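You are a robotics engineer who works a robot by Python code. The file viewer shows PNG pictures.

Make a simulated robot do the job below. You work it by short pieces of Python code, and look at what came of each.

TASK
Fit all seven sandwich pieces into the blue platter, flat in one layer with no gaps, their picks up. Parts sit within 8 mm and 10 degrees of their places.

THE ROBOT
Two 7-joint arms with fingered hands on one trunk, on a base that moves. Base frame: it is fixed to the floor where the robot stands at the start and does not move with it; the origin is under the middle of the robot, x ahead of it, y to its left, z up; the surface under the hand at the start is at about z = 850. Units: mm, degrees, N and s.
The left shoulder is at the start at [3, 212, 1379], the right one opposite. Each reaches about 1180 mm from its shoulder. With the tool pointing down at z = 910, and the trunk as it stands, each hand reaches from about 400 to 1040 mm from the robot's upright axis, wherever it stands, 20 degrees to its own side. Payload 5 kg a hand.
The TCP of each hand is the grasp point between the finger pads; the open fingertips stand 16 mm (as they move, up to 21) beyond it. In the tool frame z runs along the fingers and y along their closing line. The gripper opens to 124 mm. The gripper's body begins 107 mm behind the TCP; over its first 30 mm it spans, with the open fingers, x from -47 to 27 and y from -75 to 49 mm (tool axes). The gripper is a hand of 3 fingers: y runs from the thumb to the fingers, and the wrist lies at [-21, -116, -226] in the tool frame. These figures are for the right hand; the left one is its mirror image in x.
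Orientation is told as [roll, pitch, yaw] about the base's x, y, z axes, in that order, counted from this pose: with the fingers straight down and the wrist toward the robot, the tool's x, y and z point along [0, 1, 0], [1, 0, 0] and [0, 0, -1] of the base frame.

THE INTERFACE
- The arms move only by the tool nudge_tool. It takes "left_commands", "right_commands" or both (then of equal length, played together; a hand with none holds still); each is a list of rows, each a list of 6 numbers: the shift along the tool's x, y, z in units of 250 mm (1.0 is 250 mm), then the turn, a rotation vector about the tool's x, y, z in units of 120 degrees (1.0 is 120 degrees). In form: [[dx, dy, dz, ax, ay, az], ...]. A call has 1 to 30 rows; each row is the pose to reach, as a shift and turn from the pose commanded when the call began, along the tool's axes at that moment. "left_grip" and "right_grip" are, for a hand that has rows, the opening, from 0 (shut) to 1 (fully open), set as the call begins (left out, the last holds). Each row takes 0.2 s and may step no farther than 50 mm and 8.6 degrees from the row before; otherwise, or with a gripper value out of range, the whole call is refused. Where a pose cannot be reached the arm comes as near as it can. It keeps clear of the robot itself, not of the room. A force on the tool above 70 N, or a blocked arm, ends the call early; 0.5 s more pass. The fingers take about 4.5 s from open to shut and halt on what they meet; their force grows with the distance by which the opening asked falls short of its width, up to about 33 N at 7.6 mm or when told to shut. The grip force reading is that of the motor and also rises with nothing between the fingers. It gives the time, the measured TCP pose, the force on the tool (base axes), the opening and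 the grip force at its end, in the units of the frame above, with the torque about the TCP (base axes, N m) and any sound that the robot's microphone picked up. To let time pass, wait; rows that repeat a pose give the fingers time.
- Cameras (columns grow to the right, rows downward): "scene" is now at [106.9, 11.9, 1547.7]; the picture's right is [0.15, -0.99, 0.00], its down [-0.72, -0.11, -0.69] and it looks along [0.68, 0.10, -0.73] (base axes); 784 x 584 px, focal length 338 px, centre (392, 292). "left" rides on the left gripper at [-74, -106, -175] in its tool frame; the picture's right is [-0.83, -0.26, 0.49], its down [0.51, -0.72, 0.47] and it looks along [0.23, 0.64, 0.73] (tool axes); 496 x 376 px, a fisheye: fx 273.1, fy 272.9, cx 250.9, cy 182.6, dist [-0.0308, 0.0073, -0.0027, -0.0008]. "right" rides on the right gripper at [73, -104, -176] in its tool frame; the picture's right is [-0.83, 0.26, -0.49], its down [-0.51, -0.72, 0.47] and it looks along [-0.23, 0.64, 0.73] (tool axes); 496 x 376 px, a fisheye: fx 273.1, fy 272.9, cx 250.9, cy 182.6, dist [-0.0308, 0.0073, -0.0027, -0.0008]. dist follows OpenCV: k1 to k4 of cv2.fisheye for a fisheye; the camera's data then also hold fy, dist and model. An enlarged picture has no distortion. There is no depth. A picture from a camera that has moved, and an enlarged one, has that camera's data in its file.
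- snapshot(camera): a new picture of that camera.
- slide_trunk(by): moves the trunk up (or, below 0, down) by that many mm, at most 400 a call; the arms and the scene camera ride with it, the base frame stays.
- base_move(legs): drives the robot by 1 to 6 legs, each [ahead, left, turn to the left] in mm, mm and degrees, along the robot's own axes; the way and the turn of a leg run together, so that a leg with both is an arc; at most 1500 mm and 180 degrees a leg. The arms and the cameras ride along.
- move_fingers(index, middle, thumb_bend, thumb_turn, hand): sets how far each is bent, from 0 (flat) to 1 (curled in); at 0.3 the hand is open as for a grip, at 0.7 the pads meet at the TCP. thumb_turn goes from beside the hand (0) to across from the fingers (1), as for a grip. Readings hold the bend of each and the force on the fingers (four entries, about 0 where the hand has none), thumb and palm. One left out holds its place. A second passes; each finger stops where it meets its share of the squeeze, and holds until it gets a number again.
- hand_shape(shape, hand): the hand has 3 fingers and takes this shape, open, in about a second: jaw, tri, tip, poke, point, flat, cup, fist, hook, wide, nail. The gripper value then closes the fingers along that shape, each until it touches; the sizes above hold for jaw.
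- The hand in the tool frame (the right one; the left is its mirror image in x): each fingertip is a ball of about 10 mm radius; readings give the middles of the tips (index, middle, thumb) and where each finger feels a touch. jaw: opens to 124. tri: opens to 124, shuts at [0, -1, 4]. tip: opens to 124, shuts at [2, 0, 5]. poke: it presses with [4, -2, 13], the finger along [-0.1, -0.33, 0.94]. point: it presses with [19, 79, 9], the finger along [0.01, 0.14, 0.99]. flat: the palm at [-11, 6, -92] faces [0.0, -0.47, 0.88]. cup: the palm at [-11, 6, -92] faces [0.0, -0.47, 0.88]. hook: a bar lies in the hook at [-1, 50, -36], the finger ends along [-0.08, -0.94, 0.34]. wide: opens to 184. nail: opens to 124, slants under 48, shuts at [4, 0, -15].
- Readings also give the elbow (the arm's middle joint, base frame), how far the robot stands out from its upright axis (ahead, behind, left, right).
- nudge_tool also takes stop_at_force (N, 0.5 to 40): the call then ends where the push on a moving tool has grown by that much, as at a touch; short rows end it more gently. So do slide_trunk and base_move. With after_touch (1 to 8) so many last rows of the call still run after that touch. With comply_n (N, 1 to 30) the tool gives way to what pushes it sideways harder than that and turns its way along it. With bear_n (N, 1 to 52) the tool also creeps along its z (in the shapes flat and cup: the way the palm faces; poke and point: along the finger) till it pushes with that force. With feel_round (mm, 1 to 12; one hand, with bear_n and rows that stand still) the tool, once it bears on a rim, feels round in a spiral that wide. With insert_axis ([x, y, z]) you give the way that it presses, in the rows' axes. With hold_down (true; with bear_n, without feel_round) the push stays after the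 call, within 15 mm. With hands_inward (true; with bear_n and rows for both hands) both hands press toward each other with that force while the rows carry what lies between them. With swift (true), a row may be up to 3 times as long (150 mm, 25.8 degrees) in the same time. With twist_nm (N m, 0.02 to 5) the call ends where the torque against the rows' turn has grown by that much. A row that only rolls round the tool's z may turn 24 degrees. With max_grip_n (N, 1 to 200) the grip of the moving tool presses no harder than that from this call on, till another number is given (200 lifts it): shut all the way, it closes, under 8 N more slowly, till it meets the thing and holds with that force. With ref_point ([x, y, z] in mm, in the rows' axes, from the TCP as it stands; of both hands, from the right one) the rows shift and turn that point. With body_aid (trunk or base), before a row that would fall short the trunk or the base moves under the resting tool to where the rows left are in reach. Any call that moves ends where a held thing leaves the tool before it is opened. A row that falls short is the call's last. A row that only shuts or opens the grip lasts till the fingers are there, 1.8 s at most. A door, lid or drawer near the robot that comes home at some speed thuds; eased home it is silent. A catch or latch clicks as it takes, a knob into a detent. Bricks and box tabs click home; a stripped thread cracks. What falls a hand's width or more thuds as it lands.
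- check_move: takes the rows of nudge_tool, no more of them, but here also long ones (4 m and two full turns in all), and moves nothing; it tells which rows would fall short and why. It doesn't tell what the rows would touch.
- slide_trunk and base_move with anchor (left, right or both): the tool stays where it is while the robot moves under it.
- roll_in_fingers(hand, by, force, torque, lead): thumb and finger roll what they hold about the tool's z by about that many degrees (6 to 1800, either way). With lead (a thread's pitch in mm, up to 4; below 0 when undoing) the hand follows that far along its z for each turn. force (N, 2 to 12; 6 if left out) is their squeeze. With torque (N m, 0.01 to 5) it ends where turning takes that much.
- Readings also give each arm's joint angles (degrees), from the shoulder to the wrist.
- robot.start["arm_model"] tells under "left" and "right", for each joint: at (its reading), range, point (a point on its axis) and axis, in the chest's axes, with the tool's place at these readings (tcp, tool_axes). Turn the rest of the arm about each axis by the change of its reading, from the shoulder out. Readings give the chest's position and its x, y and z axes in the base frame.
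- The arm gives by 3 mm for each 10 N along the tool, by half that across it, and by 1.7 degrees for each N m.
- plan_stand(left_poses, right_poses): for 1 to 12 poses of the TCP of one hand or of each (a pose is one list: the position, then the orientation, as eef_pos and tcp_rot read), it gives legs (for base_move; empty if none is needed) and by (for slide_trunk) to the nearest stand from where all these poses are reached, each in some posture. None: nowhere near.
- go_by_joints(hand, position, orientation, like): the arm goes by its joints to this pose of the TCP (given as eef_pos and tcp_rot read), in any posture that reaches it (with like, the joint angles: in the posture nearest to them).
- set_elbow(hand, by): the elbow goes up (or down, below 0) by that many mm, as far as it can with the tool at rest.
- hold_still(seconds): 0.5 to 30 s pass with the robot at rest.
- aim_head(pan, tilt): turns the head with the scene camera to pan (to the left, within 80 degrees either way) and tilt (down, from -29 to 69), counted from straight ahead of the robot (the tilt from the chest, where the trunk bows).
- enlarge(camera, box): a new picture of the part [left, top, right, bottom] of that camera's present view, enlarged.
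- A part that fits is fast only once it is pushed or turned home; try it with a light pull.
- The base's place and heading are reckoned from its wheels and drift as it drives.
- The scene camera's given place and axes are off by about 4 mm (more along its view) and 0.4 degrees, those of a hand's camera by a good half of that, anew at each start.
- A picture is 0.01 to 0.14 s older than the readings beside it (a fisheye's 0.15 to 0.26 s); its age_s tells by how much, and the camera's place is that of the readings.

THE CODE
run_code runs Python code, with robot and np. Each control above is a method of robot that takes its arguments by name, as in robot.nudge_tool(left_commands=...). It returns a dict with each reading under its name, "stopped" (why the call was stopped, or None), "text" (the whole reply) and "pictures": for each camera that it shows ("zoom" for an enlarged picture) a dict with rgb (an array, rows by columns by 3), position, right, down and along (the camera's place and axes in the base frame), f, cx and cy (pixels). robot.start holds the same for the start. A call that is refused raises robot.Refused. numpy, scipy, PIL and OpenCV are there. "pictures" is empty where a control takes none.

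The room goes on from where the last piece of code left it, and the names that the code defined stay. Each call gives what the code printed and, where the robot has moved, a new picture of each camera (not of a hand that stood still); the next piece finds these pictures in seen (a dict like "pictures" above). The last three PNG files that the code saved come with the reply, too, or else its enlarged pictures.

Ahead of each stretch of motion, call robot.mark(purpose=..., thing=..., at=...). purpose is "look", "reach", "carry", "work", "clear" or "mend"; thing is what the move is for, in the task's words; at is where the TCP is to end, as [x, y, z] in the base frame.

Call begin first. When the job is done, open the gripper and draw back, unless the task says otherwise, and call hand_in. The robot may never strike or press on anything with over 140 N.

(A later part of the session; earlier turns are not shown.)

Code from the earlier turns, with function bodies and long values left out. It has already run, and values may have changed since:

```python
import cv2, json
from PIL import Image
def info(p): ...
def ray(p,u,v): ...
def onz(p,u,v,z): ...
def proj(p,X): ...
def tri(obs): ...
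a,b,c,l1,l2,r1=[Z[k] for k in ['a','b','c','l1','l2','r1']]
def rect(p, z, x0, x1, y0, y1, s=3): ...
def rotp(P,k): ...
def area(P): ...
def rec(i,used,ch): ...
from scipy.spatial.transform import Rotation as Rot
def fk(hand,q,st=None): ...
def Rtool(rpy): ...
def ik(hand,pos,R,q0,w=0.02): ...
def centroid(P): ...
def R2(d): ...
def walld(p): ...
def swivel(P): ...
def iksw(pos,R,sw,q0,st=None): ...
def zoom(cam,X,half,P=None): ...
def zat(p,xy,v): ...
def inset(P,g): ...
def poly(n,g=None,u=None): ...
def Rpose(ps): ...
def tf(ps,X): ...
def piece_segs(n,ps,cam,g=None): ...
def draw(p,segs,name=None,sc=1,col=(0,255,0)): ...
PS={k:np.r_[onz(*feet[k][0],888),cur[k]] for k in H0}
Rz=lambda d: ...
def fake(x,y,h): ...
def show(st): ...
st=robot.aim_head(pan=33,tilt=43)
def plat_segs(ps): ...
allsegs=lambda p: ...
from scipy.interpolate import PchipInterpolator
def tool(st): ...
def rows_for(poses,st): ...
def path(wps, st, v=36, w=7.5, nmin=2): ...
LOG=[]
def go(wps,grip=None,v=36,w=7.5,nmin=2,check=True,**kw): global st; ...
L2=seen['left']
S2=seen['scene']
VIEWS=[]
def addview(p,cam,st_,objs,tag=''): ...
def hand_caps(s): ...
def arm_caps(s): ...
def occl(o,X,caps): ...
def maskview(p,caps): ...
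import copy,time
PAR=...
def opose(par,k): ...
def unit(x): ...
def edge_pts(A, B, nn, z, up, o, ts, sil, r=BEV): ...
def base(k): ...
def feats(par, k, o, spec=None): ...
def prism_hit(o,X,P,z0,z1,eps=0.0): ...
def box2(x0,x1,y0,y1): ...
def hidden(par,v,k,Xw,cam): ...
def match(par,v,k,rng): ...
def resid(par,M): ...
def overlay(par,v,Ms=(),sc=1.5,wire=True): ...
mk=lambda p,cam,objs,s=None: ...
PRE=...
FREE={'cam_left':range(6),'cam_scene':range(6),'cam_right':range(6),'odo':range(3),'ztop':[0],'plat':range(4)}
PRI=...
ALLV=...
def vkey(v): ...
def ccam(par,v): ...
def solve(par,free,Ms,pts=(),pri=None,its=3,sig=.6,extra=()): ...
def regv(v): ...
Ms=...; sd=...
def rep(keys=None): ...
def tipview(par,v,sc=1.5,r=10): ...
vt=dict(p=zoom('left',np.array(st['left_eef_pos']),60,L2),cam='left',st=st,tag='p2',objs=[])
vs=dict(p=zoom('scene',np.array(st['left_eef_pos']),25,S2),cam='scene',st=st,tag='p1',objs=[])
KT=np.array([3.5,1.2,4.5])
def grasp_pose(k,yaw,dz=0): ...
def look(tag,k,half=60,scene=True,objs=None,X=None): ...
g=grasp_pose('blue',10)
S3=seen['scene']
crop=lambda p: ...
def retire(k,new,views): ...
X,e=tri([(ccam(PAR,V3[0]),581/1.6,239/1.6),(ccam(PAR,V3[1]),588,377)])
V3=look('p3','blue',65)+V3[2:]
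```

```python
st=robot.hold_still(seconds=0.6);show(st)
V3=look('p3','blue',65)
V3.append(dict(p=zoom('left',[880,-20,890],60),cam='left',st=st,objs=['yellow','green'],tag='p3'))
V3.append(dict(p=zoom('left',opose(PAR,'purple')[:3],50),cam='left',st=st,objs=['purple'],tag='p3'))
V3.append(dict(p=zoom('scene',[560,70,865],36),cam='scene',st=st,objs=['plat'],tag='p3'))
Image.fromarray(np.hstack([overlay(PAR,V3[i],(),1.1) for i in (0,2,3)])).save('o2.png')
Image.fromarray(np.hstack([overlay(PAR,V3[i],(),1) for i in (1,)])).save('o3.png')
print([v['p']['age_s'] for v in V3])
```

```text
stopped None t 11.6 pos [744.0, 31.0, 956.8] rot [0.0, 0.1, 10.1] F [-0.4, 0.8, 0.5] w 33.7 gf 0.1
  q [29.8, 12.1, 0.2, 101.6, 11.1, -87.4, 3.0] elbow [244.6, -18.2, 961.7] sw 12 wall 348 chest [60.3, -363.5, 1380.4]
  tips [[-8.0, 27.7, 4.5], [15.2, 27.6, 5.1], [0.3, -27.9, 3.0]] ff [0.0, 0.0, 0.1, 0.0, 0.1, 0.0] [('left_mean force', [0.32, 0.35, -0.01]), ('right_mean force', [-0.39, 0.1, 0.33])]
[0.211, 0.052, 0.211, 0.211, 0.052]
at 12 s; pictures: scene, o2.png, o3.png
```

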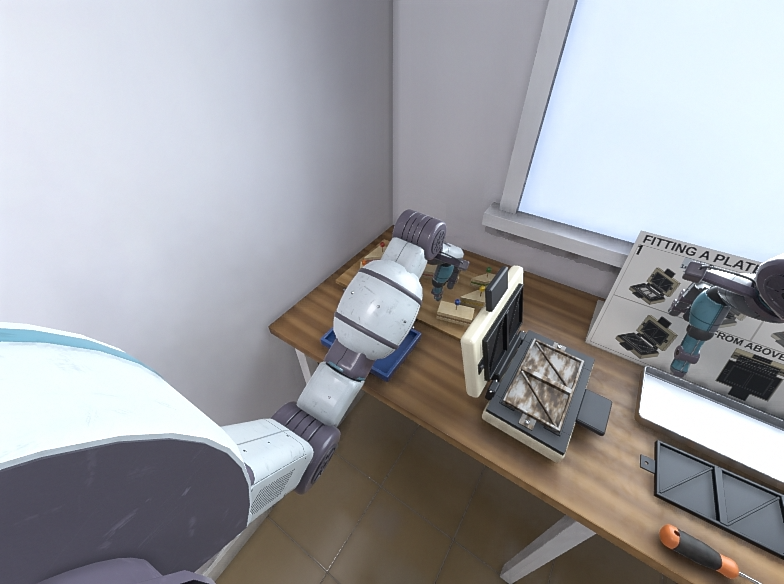

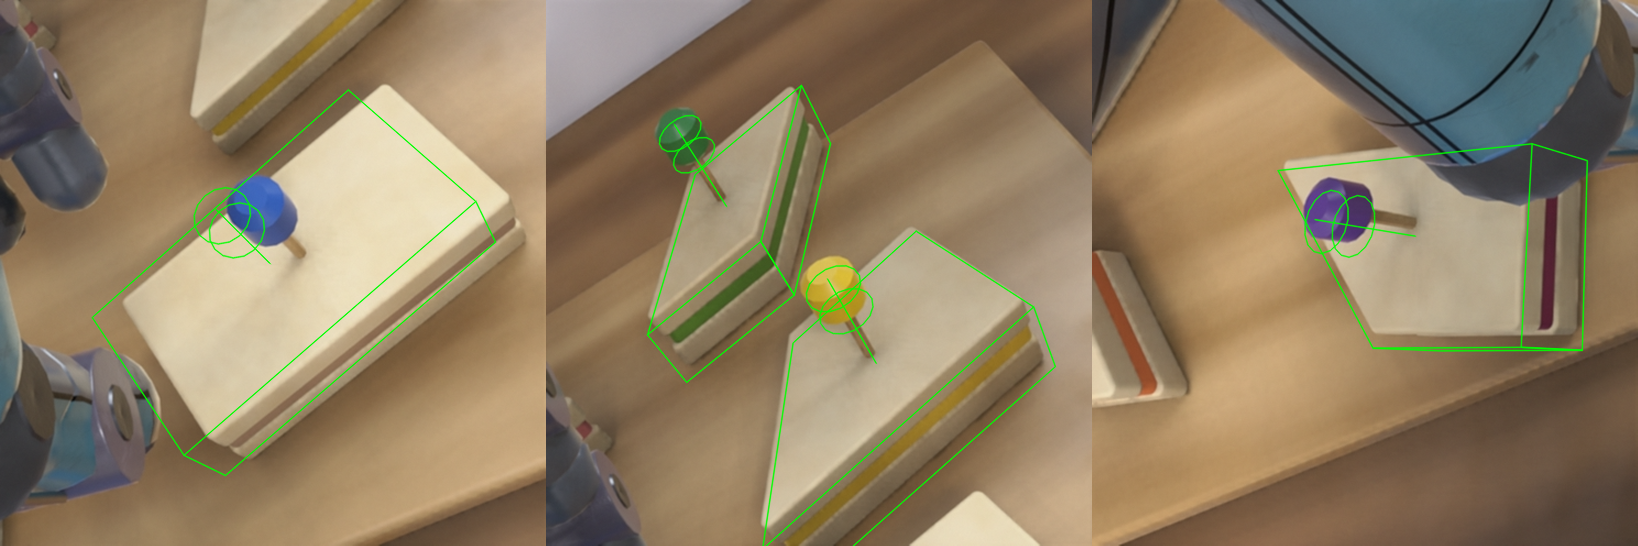

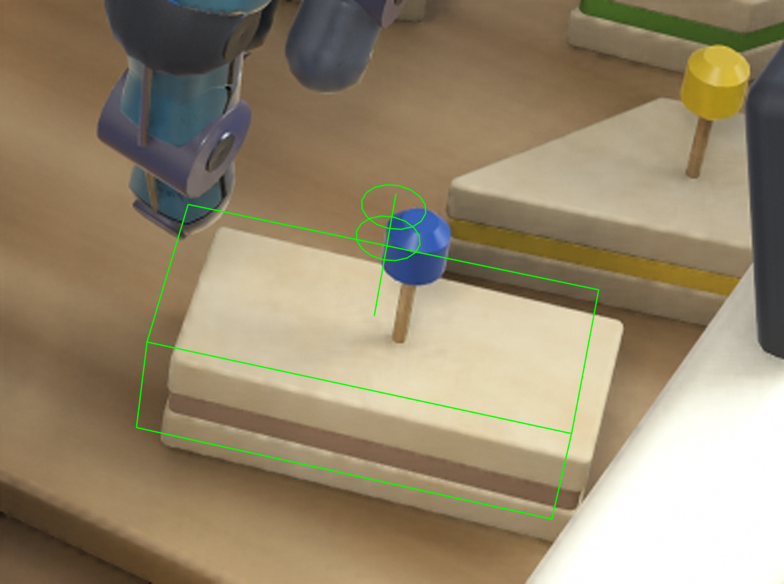

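```python
PRI['v_left_p2']=(np.zeros(6),[2,2,2,.2,.2,.2])
ALLV+=V3
FREE['blue']=[0,1,3]
p3=[(V3[0],'blue',[0,0,0],np.array([301,255])/1.1),(V3[0],'blue',[0,0,30.5],np.array([262,211])/1.1),(V3[1],'blue',[0,0,0],np.array([399,339])),
(V3[2],'green',[0,0,0],np.array([722-546,199])/1.1),(V3[2],'yellow',[0,0,0],np.array([871-546,355])/1.1),(V3[3],'purple',[0,0,0],np.array([1413-1092,222])/1.1)]
sd=solve(PAR,FREE,Ms,p3*5,PRI,its=3)
for rng in (2.5,1.5,1.2):
    Ms=[match(PAR,v,k,rng) for v in ALLV for k in v['objs']]
    sd=solve(PAR,FREE,Ms,(),PRI,its=3)
rep()
def stats(Ms): print([(M['v']['cam'][0]+M['v']['tag'],M['k'],int(M['ok'].sum()),round(float(np.median(abs(resid(PAR,M)))),2)) for M in Ms if M['ok'].any()])
stats(Ms[-18:])
Image.fromarray(np.hstack([overlay(PAR,V3[i],Ms,1.1,False) for i in (0,2,3)])).save('o2.png')
```

```text
cam_left [-2.66 -0.32  0.47 -0.03 -0.25 -0.02  0.  ] [1.37 1.45 1.98 0.09 0.09 0.1  0.  ]
cam_scene [ 6.76  1.24  4.22  0.08 -0.06 -0.02  0.  ] [1.57 1.56 2.27 0.08 0.11 0.11 0.  ]
cam_right [-0.41  1.51 -0.54 -0.24 -0.02 -0.06  0.  ] [1.5  1.47 1.96 0.12 0.12 0.13 0.  ]
odo [1.38 3.2  0.38] [1.03 1.35 0.09]
ztop [889.8] [2.1]
pd [47.72  0.65 27.35 24.48 34.59 37.59  6.59 10.25 16.72] [0.17 0.07 0.12 0.14 0.16 0.14 0.06 0.08 0.09]
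td [96.4  72.57  7.72 21.06 14.    4.44  0.02 18.98] [0.31 0.24 0.13 0.41 0.   0.28 0.15 0.15]
plat [554.41 111.21 869.03   8.48] [1.82 1.76 2.14 0.14]
red1 [820.5  318.46   0.     6.     0.     0.  ] [2.3  2.3  0.   0.19 0.   0.  ]
red2 [873.69 127.34   0.   -18.06   0.     0.  ] [2.19 1.96 0.   0.16 0.   0.  ]
green [936.26  -1.85   0.    20.03   0.     0.  ] [2.24 1.84 0.   0.18 0.   0.  ]
yellow [851.13 -30.32   0.    24.55   0.     0.  ] [2.04 1.72 0.   0.18 0.   0.  ]
blue [763.52  -8.1    0.    22.62   0.     0.  ] [1.9  1.66 0.   0.25 0.   0.  ]
purple [715.6  140.06   0.    -7.81   0.     0.  ] [1.96 1.86 0.   0.18 0.   0.  ]
orange [714.47 294.63   0.    -2.72   0.     0.  ] [2.13 2.18 0.   0.24 0.   0.  ]
v_scene_pre [ 0.24  0.01  0.06 -0.01 -0.    0.04] [0.65 0.63 0.63 0.06 0.07 0.08]
v_left_pre [-0.26  0.09  0.16  0.02 -0.03 -0.04] [0.61 0.61 0.56 0.07 0.07 0.07]
v_right_pre [-0.05  0.19 -0.03 -0.04 -0.   -0.01] [0.68 0.68 0.69 0.09 0.09 0.09]
v_scene_p1 [-0.24  0.12 -0.19 -0.04 -0.01  0.05] [0.64 0.63 0.63 0.06 0.07 0.07]
v_left_p1 [ 0.11  0.2  -0.04 -0.    0.   -0.03] [0.55 0.57 0.57 0.07 0.07 0.06]
v_left_p2 [-1.81 -2.1   0.75  0.11 -0.06  0.06] [0.63 0.59 0.51 0.07 0.08 0.07]
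v_left_p3 [ 0.04 -0.07 -0.19 -0.04  0.01  0.06] [0.57 0.6  0.57 0.08 0.08 0.07]
v_scene_p3 [ 0.2  -0.1   0.19  0.05  0.01 -0.09] [0.66 0.66 0.67 0.07 0.07 0.08]
blue_0 [745.33  38.4    0.    24.67   0.     0.  ] [1.91 1.71 0.   0.17 0.   0.  ]
[('sp1', 'red2', 191, 0.1), ('lp1', 'blue_0', 110, 0.1), ('lp1', 'yellow', 149, 0.19), ('lp1', 'green', 119, 0.19), ('lp1', 'red2', 101, 0.2), ('lp1', 'plat', 47, 0.09), ('lp2', 'blue_0', 140, 0.1), ('lp2', 'yellow', 146, 0.1), ('lp2', 'green', 146, 0.1), ('lp2', 'red2', 114, 0.1), ('lp2', 'plat', 141, 0.1), ('lp3', 'blue', 94, 0.29), ('sp3', 'blue', 152, 0.1), ('lp3', 'yellow', 141, 0.1), ('lp3', 'green', 153, 0.1), ('lp3', 'purple', 56, 0.12), ('sp3', 'plat', 52, 0.08)]
at 12 s; pictures: o2.png
```

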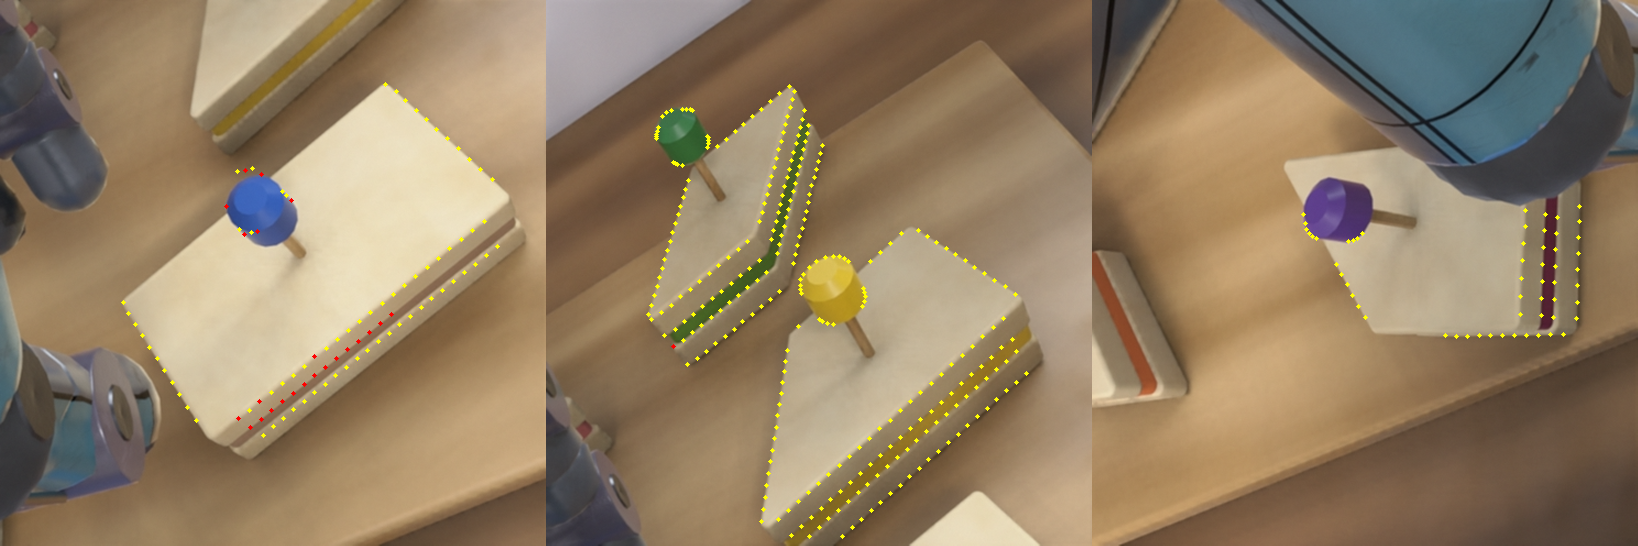

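```python
def fit1(par,views,free,rngs=(4,3,2,1.5,1.2),pri=None,objs=None):
    global sd
    for rng in rngs:
        M_=[match(par,v,k,rng) for v in views for k in (objs or v['objs'])]
        sd=solve(par,free,M_,(),pri or PRI,its=4)
    return M_
for vs_,fr in [([V3[0]],[0,1,3]),([V3[1]],[0,1,3]),([V3[0]],[0,1,2,3]),(V3[:2],[0,1,2,3])]:
    P_=copy.deepcopy(PAR);P_['blue'][:2]=onz(ccam(P_,V3[0]),301/1.1,255/1.1,PAR['ztop'][0])[:2]
    M_=fit1(P_,vs_,{'blue':fr});print(P_['blue']);stats(M_)
V3b=look('p3','blue',65)
Image.fromarray(np.hstack([overlay(PAR,v,(),1.6) for v in (V3[0],V3b[0])])).save('o1.png')
Image.fromarray(np.hstack([overlay(PAR,v,(),1) for v in (V3[1],V3b[1])])).save('o2.png')
```

```text
[760.46  -9.28   0.    22.44   0.     0.  ]
[('lp3', 'blue', 152, 2.97)]
[763.52  -8.15   0.    22.6    0.     0.  ]
[('sp3', 'blue', 152, 0.09)]
[760.52  -9.26  -0.13  22.45   0.     0.  ]
[('lp3', 'blue', 152, 2.97)]
[758.88 -10.55   5.13  22.57   0.     0.  ]
[('lp3', 'blue', 142, 2.92), ('sp3', 'blue', 152, 0.09)]
at 12 s; pictures: o1.png, o2.png
```

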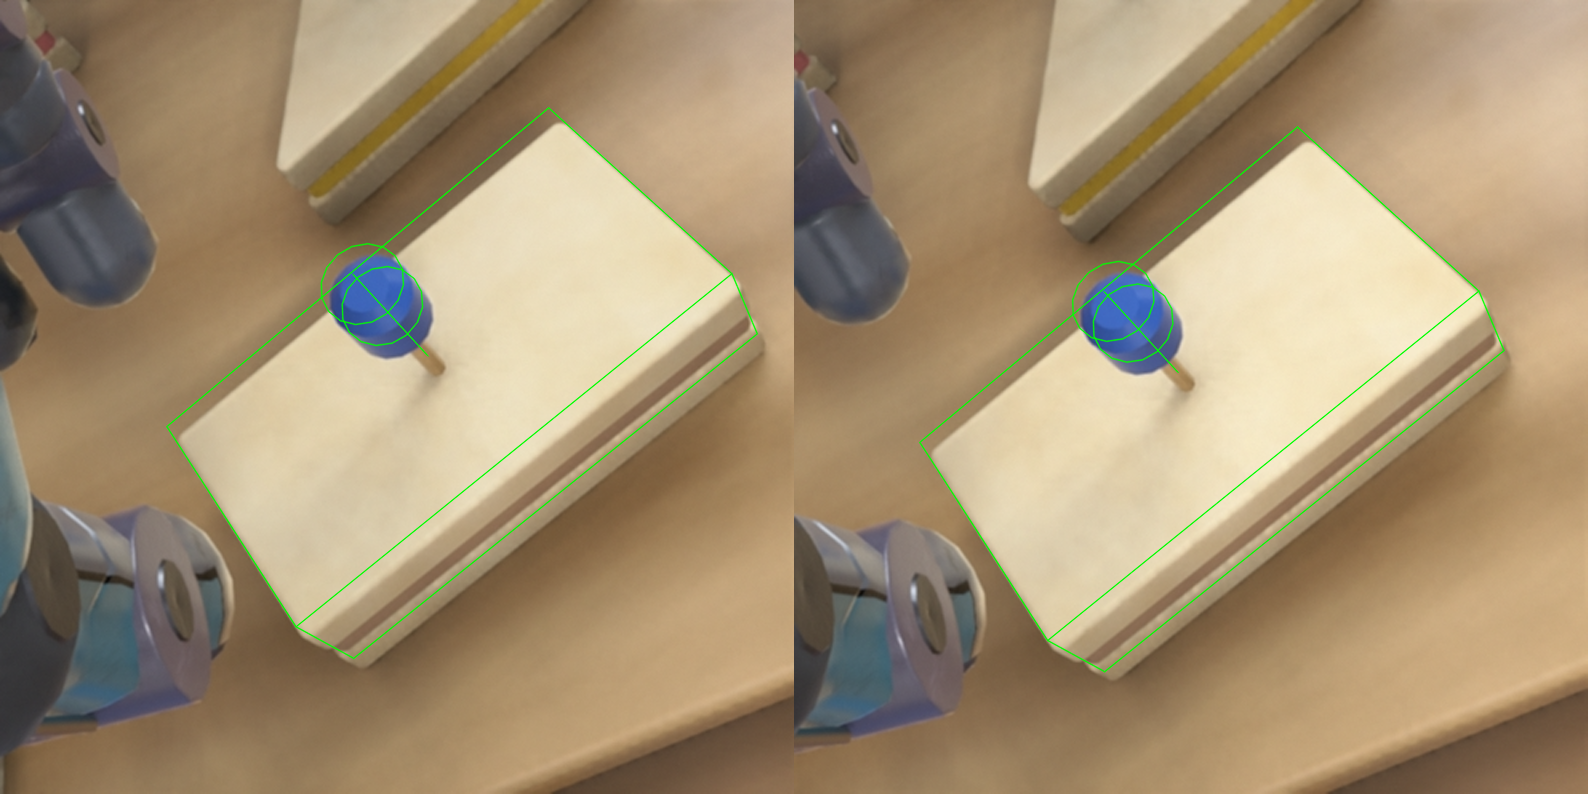

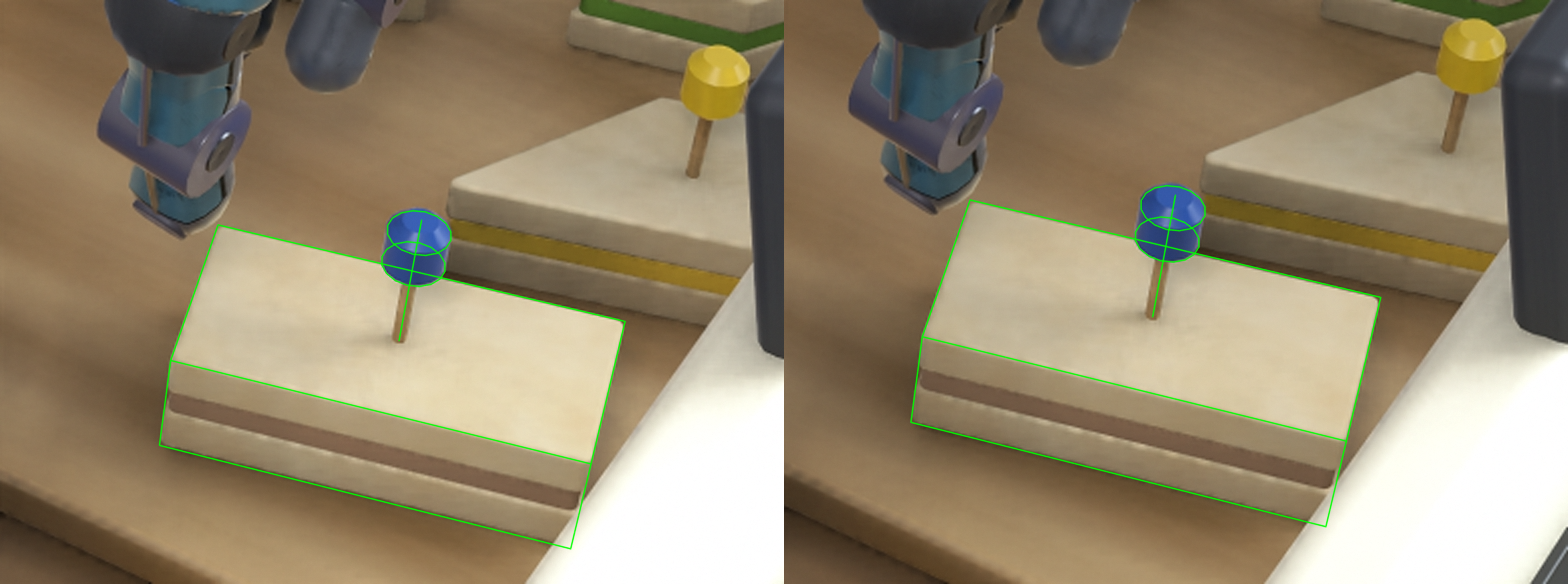

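```python
def vkey(v): return 'v_'+v['cam']+'_'+(v['tag'] if v['cam']!='scene' or v['tag']=='pre' else v.get('stag','p1'))
for d_ in (PAR,FREE,PRI): d_.pop('v_scene_p3')
PAR['blue'][:2]=[760.5,-9.3]
for rng in (3,2,1.5,1.2):
    Ms=[match(PAR,v,k,rng) for v in ALLV for k in v['objs']]
    sd=solve(PAR,FREE,Ms,(),PRI,its=3)
rep();stats(Ms[-18:])
def lidclear(pose,sw=12):
    q,e=iksw(np.array(pose[:3]),Rtool(pose[3:]),sw,np.array(st['left_joint angles']),st)
    s=dict(st);s['left_joint angles']=q;s['left_eef_pos']=pose[:3];s['left_tcp_rot']=pose[3:]
    Lp=np.vstack([np.linspace([728,-125,z],[639,-134,z],12) for z in (1075,1095,1112)]+[np.linspace([811,-121-(1060-z)*.2,z],[557,-151-(1060-z)*.2,z],30) for z in (1060,1030,1000,960)])+[0,4,0]
    rr=np.r_[np.full(36,9),np.full(120,16)]
    out=[]
    for a_,b_,r in arm_caps(s):
        C=np.linspace(a_,b_,20);out.append((np.linalg.norm(C[:,None]-Lp[None],axis=2)-rr).min()-r)
    return np.round(out[-6:]),round(min(out[:-6]))
for yaw in (10,0,-10,-20): print(yaw,lidclear(grasp_pose('blue',yaw)))
```

```text
cam_left [-2.9  -0.48  0.62 -0.02 -0.25 -0.01  0.  ] [1.37 1.45 1.97 0.09 0.09 0.1  0.  ]
cam_scene [ 6.48  1.32  4.43  0.07 -0.06  0.04  0.  ] [1.57 1.55 2.26 0.09 0.11 0.11 0.  ]
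cam_right [-0.59  1.56 -0.68 -0.24 -0.   -0.03  0.  ] [1.49 1.47 1.95 0.12 0.12 0.13 0.  ]
odo [1.61 2.77 0.43] [1.03 1.35 0.09]
ztop [890.1] [2.09]
pd [47.7   0.66 27.33 24.48 34.58 37.55  6.6  10.25 16.71] [0.17 0.07 0.12 0.14 0.16 0.14 0.05 0.08 0.09]
td [96.38 72.56  7.7  21.09 14.    4.45  0.01 18.97] [0.3  0.24 0.13 0.4  0.   0.28 0.15 0.15]
plat [554.66 111.29 869.28   8.48] [1.82 1.76 2.13 0.13]
red1 [820.59 318.51   0.     6.01   0.     0.  ] [2.29 2.3  0.   0.19 0.   0.  ]
red2 [873.76 127.48   0.   -18.06   0.     0.  ] [2.18 1.96 0.   0.16 0.   0.  ]
green [936.3   -1.63   0.    20.03   0.     0.  ] [2.22 1.84 0.   0.18 0.   0.  ]
yellow [851.21 -30.1    0.    24.56   0.     0.  ] [2.03 1.72 0.   0.18 0.   0.  ]
blue [760.65  -9.07   0.    22.44   0.     0.  ] [1.89 1.66 0.   0.21 0.   0.  ]
purple [715.73 140.16   0.    -7.8    0.     0.  ] [1.95 1.87 0.   0.17 0.   0.  ]
orange [714.59 294.64   0.    -2.73   0.     0.  ] [2.13 2.18 0.   0.24 0.   0.  ]
v_scene_pre [ 0.29 -0.06  0.11  0.01  0.   -0.  ] [0.65 0.63 0.63 0.07 0.08 0.08]
v_left_pre [-0.27  0.13  0.09  0.03 -0.02 -0.02] [0.61 0.61 0.56 0.07 0.07 0.07]
v_right_pre [-0.07  0.19 -0.04 -0.04 -0.   -0.  ] [0.68 0.68 0.69 0.09 0.09 0.09]
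v_scene_p1 [-0.09  0.1  -0.05 -0.01 -0.01  0.  ] [0.66 0.64 0.63 0.07 0.08 0.08]
v_left_p1 [ 0.14  0.14  0.05 -0.01 -0.01 -0.05] [0.55 0.57 0.57 0.07 0.07 0.06]
v_left_p2 [-1.72 -2.11  0.74  0.1  -0.08  0.04] [0.63 0.58 0.51 0.07 0.08 0.07]
v_left_p3 [-0.02 -0.07 -0.19 -0.05  0.    0.06] [0.57 0.59 0.57 0.07 0.08 0.07]
blue_0 [745.43  38.55   0.    24.67   0.     0.  ] [1.9  1.72 0.   0.17 0.   0.  ]
[('sp1', 'red2', 191, 0.11), ('lp1', 'blue_0', 111, 0.1), ('lp1', 'yellow', 149, 0.2), ('lp1', 'green', 119, 0.2), ('lp1', 'red2', 101, 0.2), ('lp1', 'plat', 47, 0.09), ('lp2', 'blue_0', 140, 0.1), ('lp2', 'yellow', 146, 0.1), ('lp2', 'green', 146, 0.1), ('lp2', 'red2', 114, 0.1), ('lp2', 'plat', 141, 0.1), ('lp3', 'blue', 152, 0.1), ('sp3', 'blue', 152, 0.1), ('lp3', 'yellow', 141, 0.1), ('lp3', 'green', 153, 0.1), ('lp3', 'purple', 55, 0.11), ('sp3', 'plat', 59, 0.1)]
10 (array([ 57., 253.,  57.,  37.,  29., -10.]), 60)
0 (array([ 65., 254.,  76.,  52.,  49.,   9.]), 61)
-10 (array([ 73., 252.,  94.,  66.,  69.,  30.]), 59)
-20 (array([ 80., 248., 109.,  79.,  88.,  52.]), 57)
at 12 s; pictures: none, as the robot has not moved
```

```python
def path(wps,st,v=36,w=7.5,nmin=2):
    W=np.array([list(st['left_eef_pos'])+list(st['left_tcp_rot'])]+[list(x) for x in wps],float)
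    cost=lambda D:np.maximum(np.linalg.norm(D[:,:3],axis=1)/v,np.linalg.norm(D[:,3:],axis=1)/w)+1e-6
    s=np.r_[0,np.cumsum(cost(np.diff(W,axis=0)))]
    F=PchipInterpolator(s,W)(np.linspace(0,s[-1],600))
    s=np.r_[0,np.cumsum(cost(np.diff(F,axis=0)))]
    sp=np.r_[.45,np.ones(max(0,int(np.ceil(s[-1]-1.15)))),.55,.14,.01] if s[-1]>.5 else np.array([.6,.38,.02])
    t=np.cumsum(sp)/sp.sum()*s[-1]
    Q=np.stack([np.interp(t,s,F[:,i]) for i in range(6)],1)
    return [(q[:3],Rtool(q[3:])) for q in Q]
def check_piece(tag,k,half=65,scene=True,fr=(0,1,3)):
    V=look(tag,k,half,scene)
    P_=copy.deepcopy(PAR);M_=fit1(P_,V[:1],{k:list(fr)})
    print('seen by hand cam',P_[k],'change',P_[k]-PAR[k],[(int(M['ok'].sum()),round(float(np.median(abs(resid(P_,M)))),2)) for M in M_])
    p0,R=tool(st);print('head in tool frame',R.T@(tf(opose(P_,k),[0,0,29.5])-p0))
    ims=[overlay(P_,V[0],M_,584/496)]+([overlay(P_,V[1],(),1)] if scene else [])
    Image.fromarray(np.hstack(ims)).save('o1.png')
    return V,P_
g=grasp_pose('blue',-15)
robot.mark(purpose='reach',thing='rectangular sandwich piece (blue pick)',at=g[:3])
go([grasp_pose('blue',-15,27)])
V4,P_=check_piece('p4','blue')
```

```text
stopped None t 13.3 pos [757.3, -12.2, 950.4] rot [0.1, -0.1, -15.1] F [1.5, 0.4, -0.2] w 33.7 gf 0.0
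  q [32.2, 15.0, -3.2, 97.0, 28.4, -85.7, -15.7] elbow [256.5, 5.6, 975.0] sw 16 wall 326 chest [60.3, -363.4, 1380.5]
  tips [[-8.0, 27.7, 4.5], [15.2, 27.6, 5.1], [0.3, -27.9, 3.0]] ff [0.1, 0.0, 0.0, 0.0, 0.0, 0.0] [("left joints allow a turn about the tool's z of", [180.0, -150.0])]
seen by hand cam [758.3   -7.61   0.    21.92   0.     0.  ] change [-2.35  1.47  0.   -0.53  0.    0.  ] [(129, 0.1)]
head in tool frame [ 4.64 -0.28 30.81]
at 13 s; pictures: scene, left, o1.png
```

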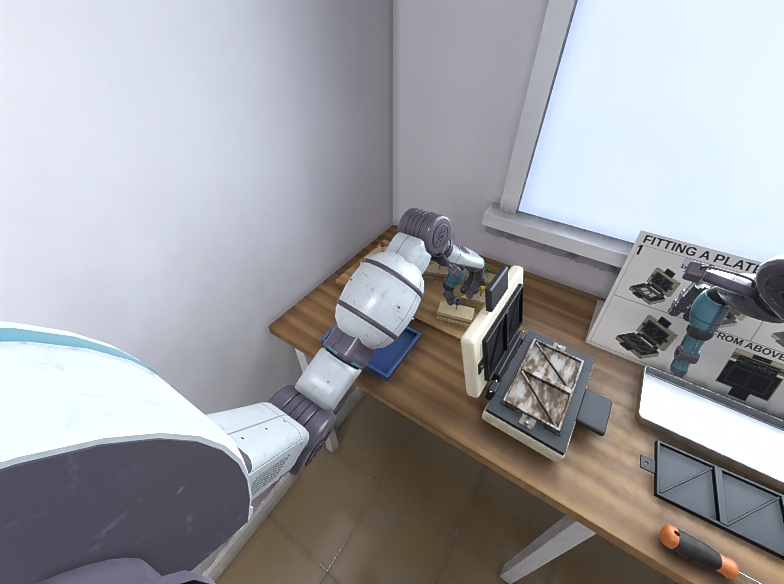

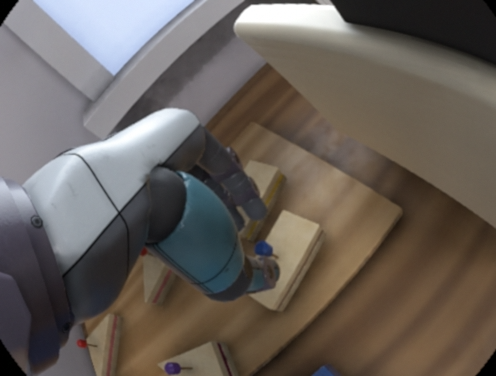

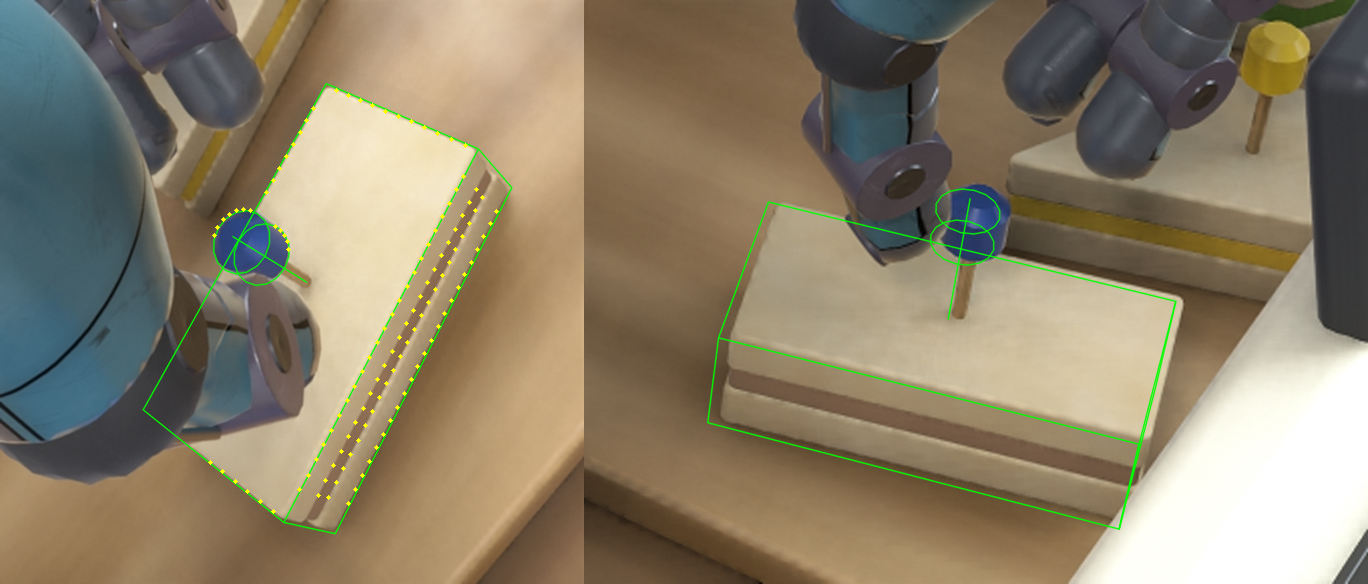

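```python
time.sleep(0.4)
r=robot.snapshot(camera='left');print({k:v for k,v in r.items() if k!='pictures'})
V4,P_=check_piece('p4','blue');print(V4[0]['p']['position'],seen['left']['position'])
```

```text
{'stopped': None, 'text': 'taken', 'taken': ''}
seen by hand cam [758.3   -7.6    0.    21.91   0.     0.  ] change [-2.35  1.47  0.   -0.53  0.    0.  ] [(129, 0.1)]
head in tool frame [ 4.65 -0.29 30.81]
[ 634.7  -56.3 1124.3] [ 634.7  -56.3 1124.3]
at 13 s; pictures: o1.png
```

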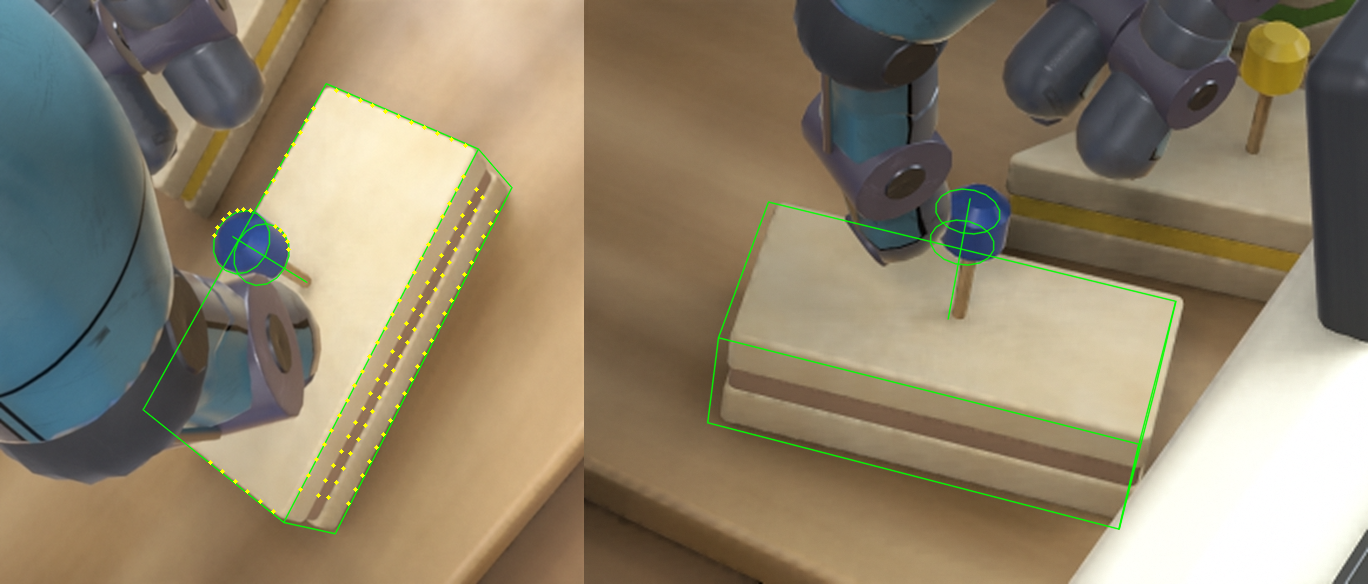

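```python
V4+=[dict(p=zoom('left',opose(PAR,k)[:3],40),cam='left',st=st,objs=[k],tag='p4') for k in ('red1','purple','yellow')]
def grasp_pose(k,yaw,dz=0,par=None):
    ps=opose(par or PAR,k);X=tf(ps,[0,0,29.5])-Rtool([0,0,yaw])@KT
    return [X[0],X[1],X[2]+dz,0,0,yaw]
g=grasp_pose('blue',-15,0,P_);print(g)
go([g])
V5,P_=check_piece('p5','blue')
V5+=[dict(p=zoom('left',opose(PAR,k)[:3],40),cam='left',st=st,objs=[k],tag='p5') for k in ('red1','yellow')]
Image.fromarray(np.hstack([tipview(PAR,V5[0],584/496),tipview(PAR,V5[1],1)])).save('o2.png')
```

```text
[np.float64(756.2364460904026), np.float64(-10.666808395766939), np.float64(924.0968878919767), 0, 0, -15]
stopped None t 14.3 pos [754.2, -9.1, 925.5] rot [0.1, -0.1, -15.1] F [-0.4, -0.6, -0.5] w 33.8 gf 0.2
  q [30.6, 15.0, -3.2, 95.7, 28.4, -83.1, -16.7] elbow [248.1, 4.0, 970.7] sw 16 wall 326 chest [60.4, -363.5, 1380.5]
  tips [[-8.0, 27.7, 4.5], [15.2, 27.6, 5.1], [0.3, -27.9, 3.0]] ff [0.1, 0.0, 0.0, 0.1, 0.0, 0.0] [("left joints allow a turn about the tool's z of", [180.0, -160.0])]
seen by hand cam [758.89  -7.32   0.    22.46   0.     0.  ] change [-1.77  1.75  0.    0.02  0.    0.  ] [(112, 0.09)]
head in tool frame [2.93 4.05 5.92]
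at 14 s; pictures: scene, left, o1.png, o2.png
```

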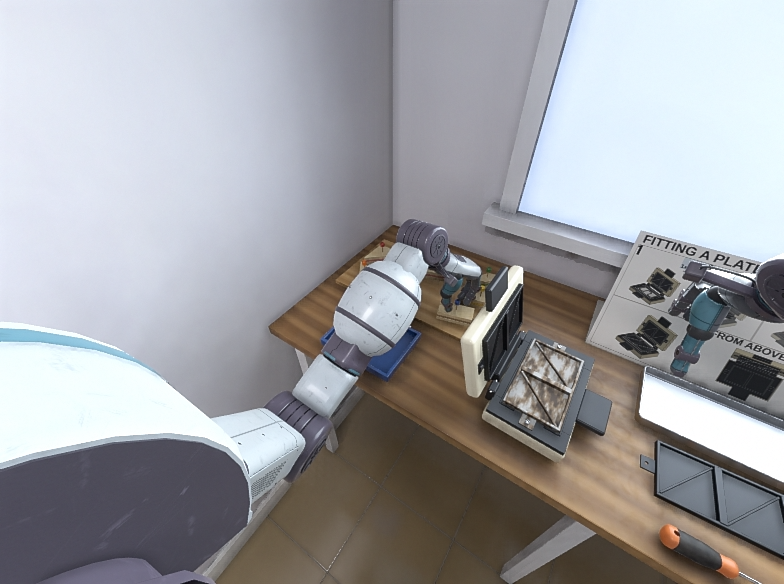

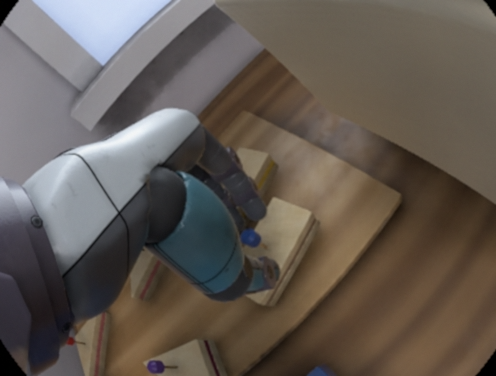

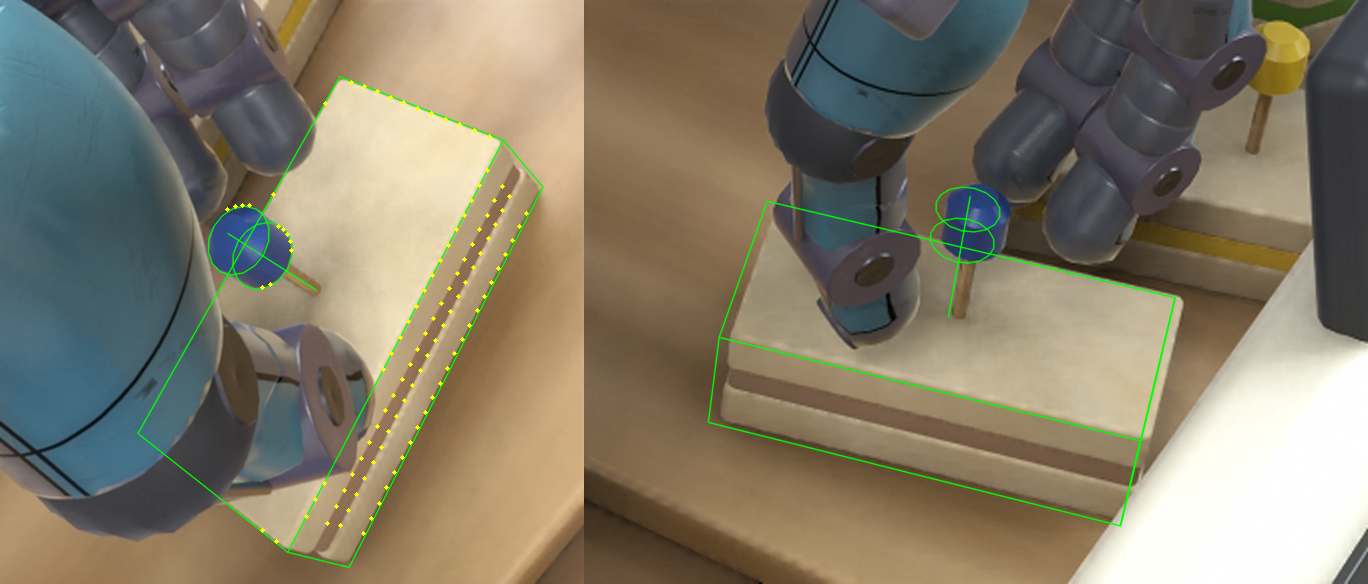

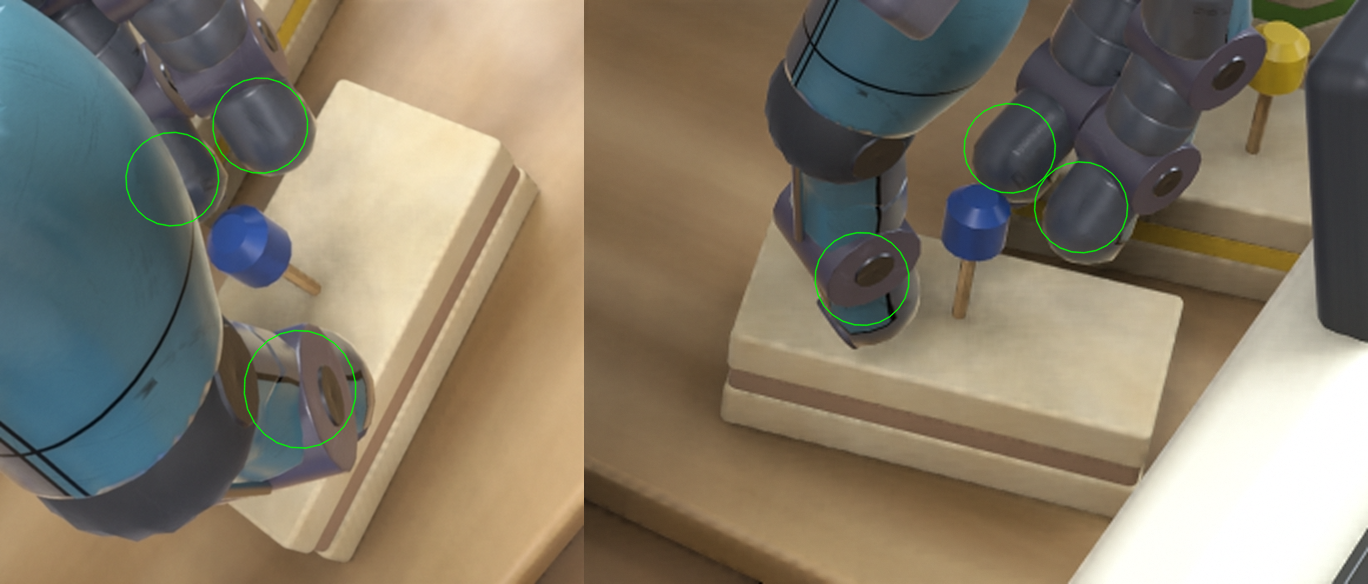

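```python
ALLV+=V4+V5
PRI['v_left_p4']=(np.zeros(6),[2,2,2,.3,.3,.3]);PRI['v_left_p5']=(np.zeros(6),[1,1,1,.1,.1,.1])
for t,V in (('p4',V4),('p5',V5)):
    fit1(PAR,[V[0]],{'v_left_'+t:range(3)})
for rng in (3,2,1.5,1.2):
    Ms=[match(PAR,v,k,rng) for v in ALLV for k in v['objs']]
    sd=solve(PAR,FREE,Ms,(),PRI,its=3)
rep();stats(Ms[-9:])
p0,R=tool(st);print('head in tool frame',R.T@(tf(opose(PAR,'blue'),[0,0,29.5])-p0))
print('cam in tool',[ (tool(v['st'])[1].T@(v['p']['position']-tool(v['st'])[0])) for v in (V3[0],V4[0],V5[0],VIEWS[2])])
```

```text
cam_left [-3.65 -0.55  1.55 -0.   -0.25 -0.05  0.  ] [1.26 1.35 1.81 0.08 0.09 0.1  0.  ]
cam_scene [ 6.11  0.89  5.31  0.07 -0.07  0.04  0.  ] [1.46 1.5  2.13 0.08 0.11 0.11 0.  ]
cam_right [-1.04  0.9  -0.05 -0.24 -0.01 -0.03  0.  ] [1.41 1.39 1.81 0.12 0.12 0.13 0.  ]
odo [1.24 3.09 0.44] [0.99 1.29 0.09]
ztop [889.74] [2.04]
pd [47.67  0.64 27.34 24.5  34.59 37.54  6.64 10.23 16.71] [0.17 0.07 0.12 0.13 0.15 0.14 0.05 0.08 0.09]
td [96.39 72.56  7.69 21.08 14.    4.48 -0.01 18.97] [0.3  0.23 0.13 0.4  0.   0.28 0.15 0.15]
plat [555.09 112.42 868.91   8.5 ] [1.61 1.62 2.08 0.13]
red1 [820.97 319.75   0.     6.01   0.     0.  ] [2.08 2.17 0.   0.19 0.   0.  ]
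red2 [874.18 128.73   0.   -18.04   0.     0.  ] [1.92 1.8  0.   0.16 0.   0.  ]
green [936.76  -0.36   0.    20.06   0.     0.  ] [1.94 1.65 0.   0.18 0.   0.  ]
yellow [851.68 -28.87   0.    24.58   0.     0.  ] [1.75 1.53 0.   0.17 0.   0.  ]
blue [761.08  -7.87   0.    22.46   0.     0.  ] [1.62 1.47 0.   0.17 0.   0.  ]
purple [716.15 141.34   0.    -7.75   0.     0.  ] [1.72 1.72 0.   0.17 0.   0.  ]
orange [714.95 295.84   0.    -2.71   0.     0.  ] [1.93 2.06 0.   0.24 0.   0.  ]
v_scene_pre [ 0.25 -0.07  0.06  0.01  0.01 -0.  ] [0.65 0.63 0.62 0.07 0.08 0.08]
v_left_pre [-0.14  0.13  0.07  0.01 -0.02  0.01] [0.6  0.6  0.55 0.07 0.07 0.07]
v_right_pre [-0.13  0.11 -0.   -0.04 -0.   -0.  ] [0.68 0.68 0.69 0.09 0.09 0.09]
v_scene_p1 [-0.06  0.1   0.01 -0.   -0.01  0.  ] [0.65 0.63 0.62 0.07 0.08 0.08]
v_left_p1 [ 0.09  0.37  0.02 -0.04 -0.02 -0.03] [0.53 0.55 0.56 0.06 0.06 0.06]
v_left_p2 [-1.86 -1.85  0.72  0.07 -0.08  0.06] [0.59 0.53 0.46 0.07 0.08 0.06]
v_left_p3 [-0.14  0.27 -0.22 -0.07 -0.01  0.07] [0.53 0.55 0.51 0.07 0.07 0.06]
blue_0 [745.88  39.74   0.    24.69   0.     0.  ] [1.65 1.54 0.   0.17 0.   0.  ]
v_left_p4 [-0.46 -0.65 -0.3   0.2  -0.1  -0.41] [0.71 0.76 0.58 0.11 0.1  0.06]
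v_left_p5 [ 0.06 -1.07  0.34  0.06  0.04 -0.02] [0.66 0.65 0.63 0.08 0.08 0.07]
[('lp4', 'blue', 128, 0.1), ('sp4', 'blue', 138, 0.1), ('lp4', 'red1', 62, 0.1), ('lp4', 'purple', 89, 0.12), ('lp4', 'yellow', 55, 0.02), ('lp5', 'blue', 106, 0.1), ('sp5', 'blue', 142, 0.1), ('lp5', 'red1', 14, 0.1), ('lp5', 'yellow', 48, 0.05)]
head in tool frame [2.97 6.32 6.27]
cam in tool [array([ -74.57, -106.83, -174.71]), array([ -74.21, -106.58, -174.22]), array([ -74.57, -105.23, -174.81]), array([ -74.97, -108.37, -174.21])]
at 14 s; pictures: none, as the robot has not moved
```

```python
CT=np.array([-74.3,-106.2,-174.8])
for v in (PRE[id(l1)],VIEWS[0],VIEWS[2],V3[0],V4[0],V5[0]):
    s=v['st'];p0,R=tool(s)
    f_=fk('left',s['left_joint angles'],s)[0]
    print(v['tag'],'read',p0,'fk-read',f_-p0,'cam-read',v['p']['position']-R@CT-p0)
print([ (s['t'],s['right_eef_pos'],s['right_joint angles'],s['chest position']) for s in LOG])
print([list(s['pictures']) for s in LOG])
print([v['p']['position'] for v in ALLV if v['cam']=='scene' and v['tag']!='pre'])
```

```text
pre read [429.9 272.6 977.6] fk-read [ 0.19 -1.63 -0.95] cam-read [-1.11 -1.6   0.51]
p1 read [460.5 -26.8 977.7] fk-read [157.54  74.12   8.69] cam-read [0.68 0.67 0.5 ]
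p2 read [618.6  47.5 985.9] fk-read [-0.56 -0.18  0.49] cam-read [-2.02 -1.04 -0.59]
p3 read [744.   31.  956.8] fk-read [-0.49 -0.07 -0.33] cam-read [-0.58 -0.38 -0.09]
p4 read [757.3 -12.2 950.4] fk-read [-0.59 -0.13 -0.47] cam-read [-0.34  0.18 -0.58]
p5 read [754.2  -9.1 925.5] fk-read [ 0.11 -1.1  -1.85] cam-read [ 0.86 -0.52  0.02]
[(9.2, [766.0, -423.2, 1107.5], [57.2, 41.9, -45.6, 114.8, 38.5, -91.8, 49.8], [60.6, -363.5, 1381.3]), (10.8, [766.5, -422.8, 1107.9], [57.3, 41.9, -45.5, 114.9, 38.5, -91.9, 49.8], [60.3, -363.5, 1380.4]), (13.3, [766.5, -422.8, 1108.0], [57.3, 41.9, -45.5, 114.9, 38.5, -91.9, 49.8], [60.3, -363.4, 1380.5]), (14.3, [768.0, -421.6, 1106.0], [57.3, 41.9, -45.5, 114.9, 38.5, -91.9, 49.8], [60.4, -363.5, 1380.5])]
[[], [], [], []]
[array([ 166.4, -300.9, 1553. ]), array([ 166.4, -300.9, 1553. ]), array([ 166.4, -300.9, 1553. ]), array([ 166.4, -300.9, 1553. ]), array([ 166.4, -300.9, 1553. ]), array([ 166.7, -300.9, 1552.8]), array([ 166.7, -300.9, 1552.8]), array([ 166.6, -300.8, 1552.8]), array([ 166.7, -300.9, 1552.8])]
at 14 s; pictures: none, as the robot has not moved
```

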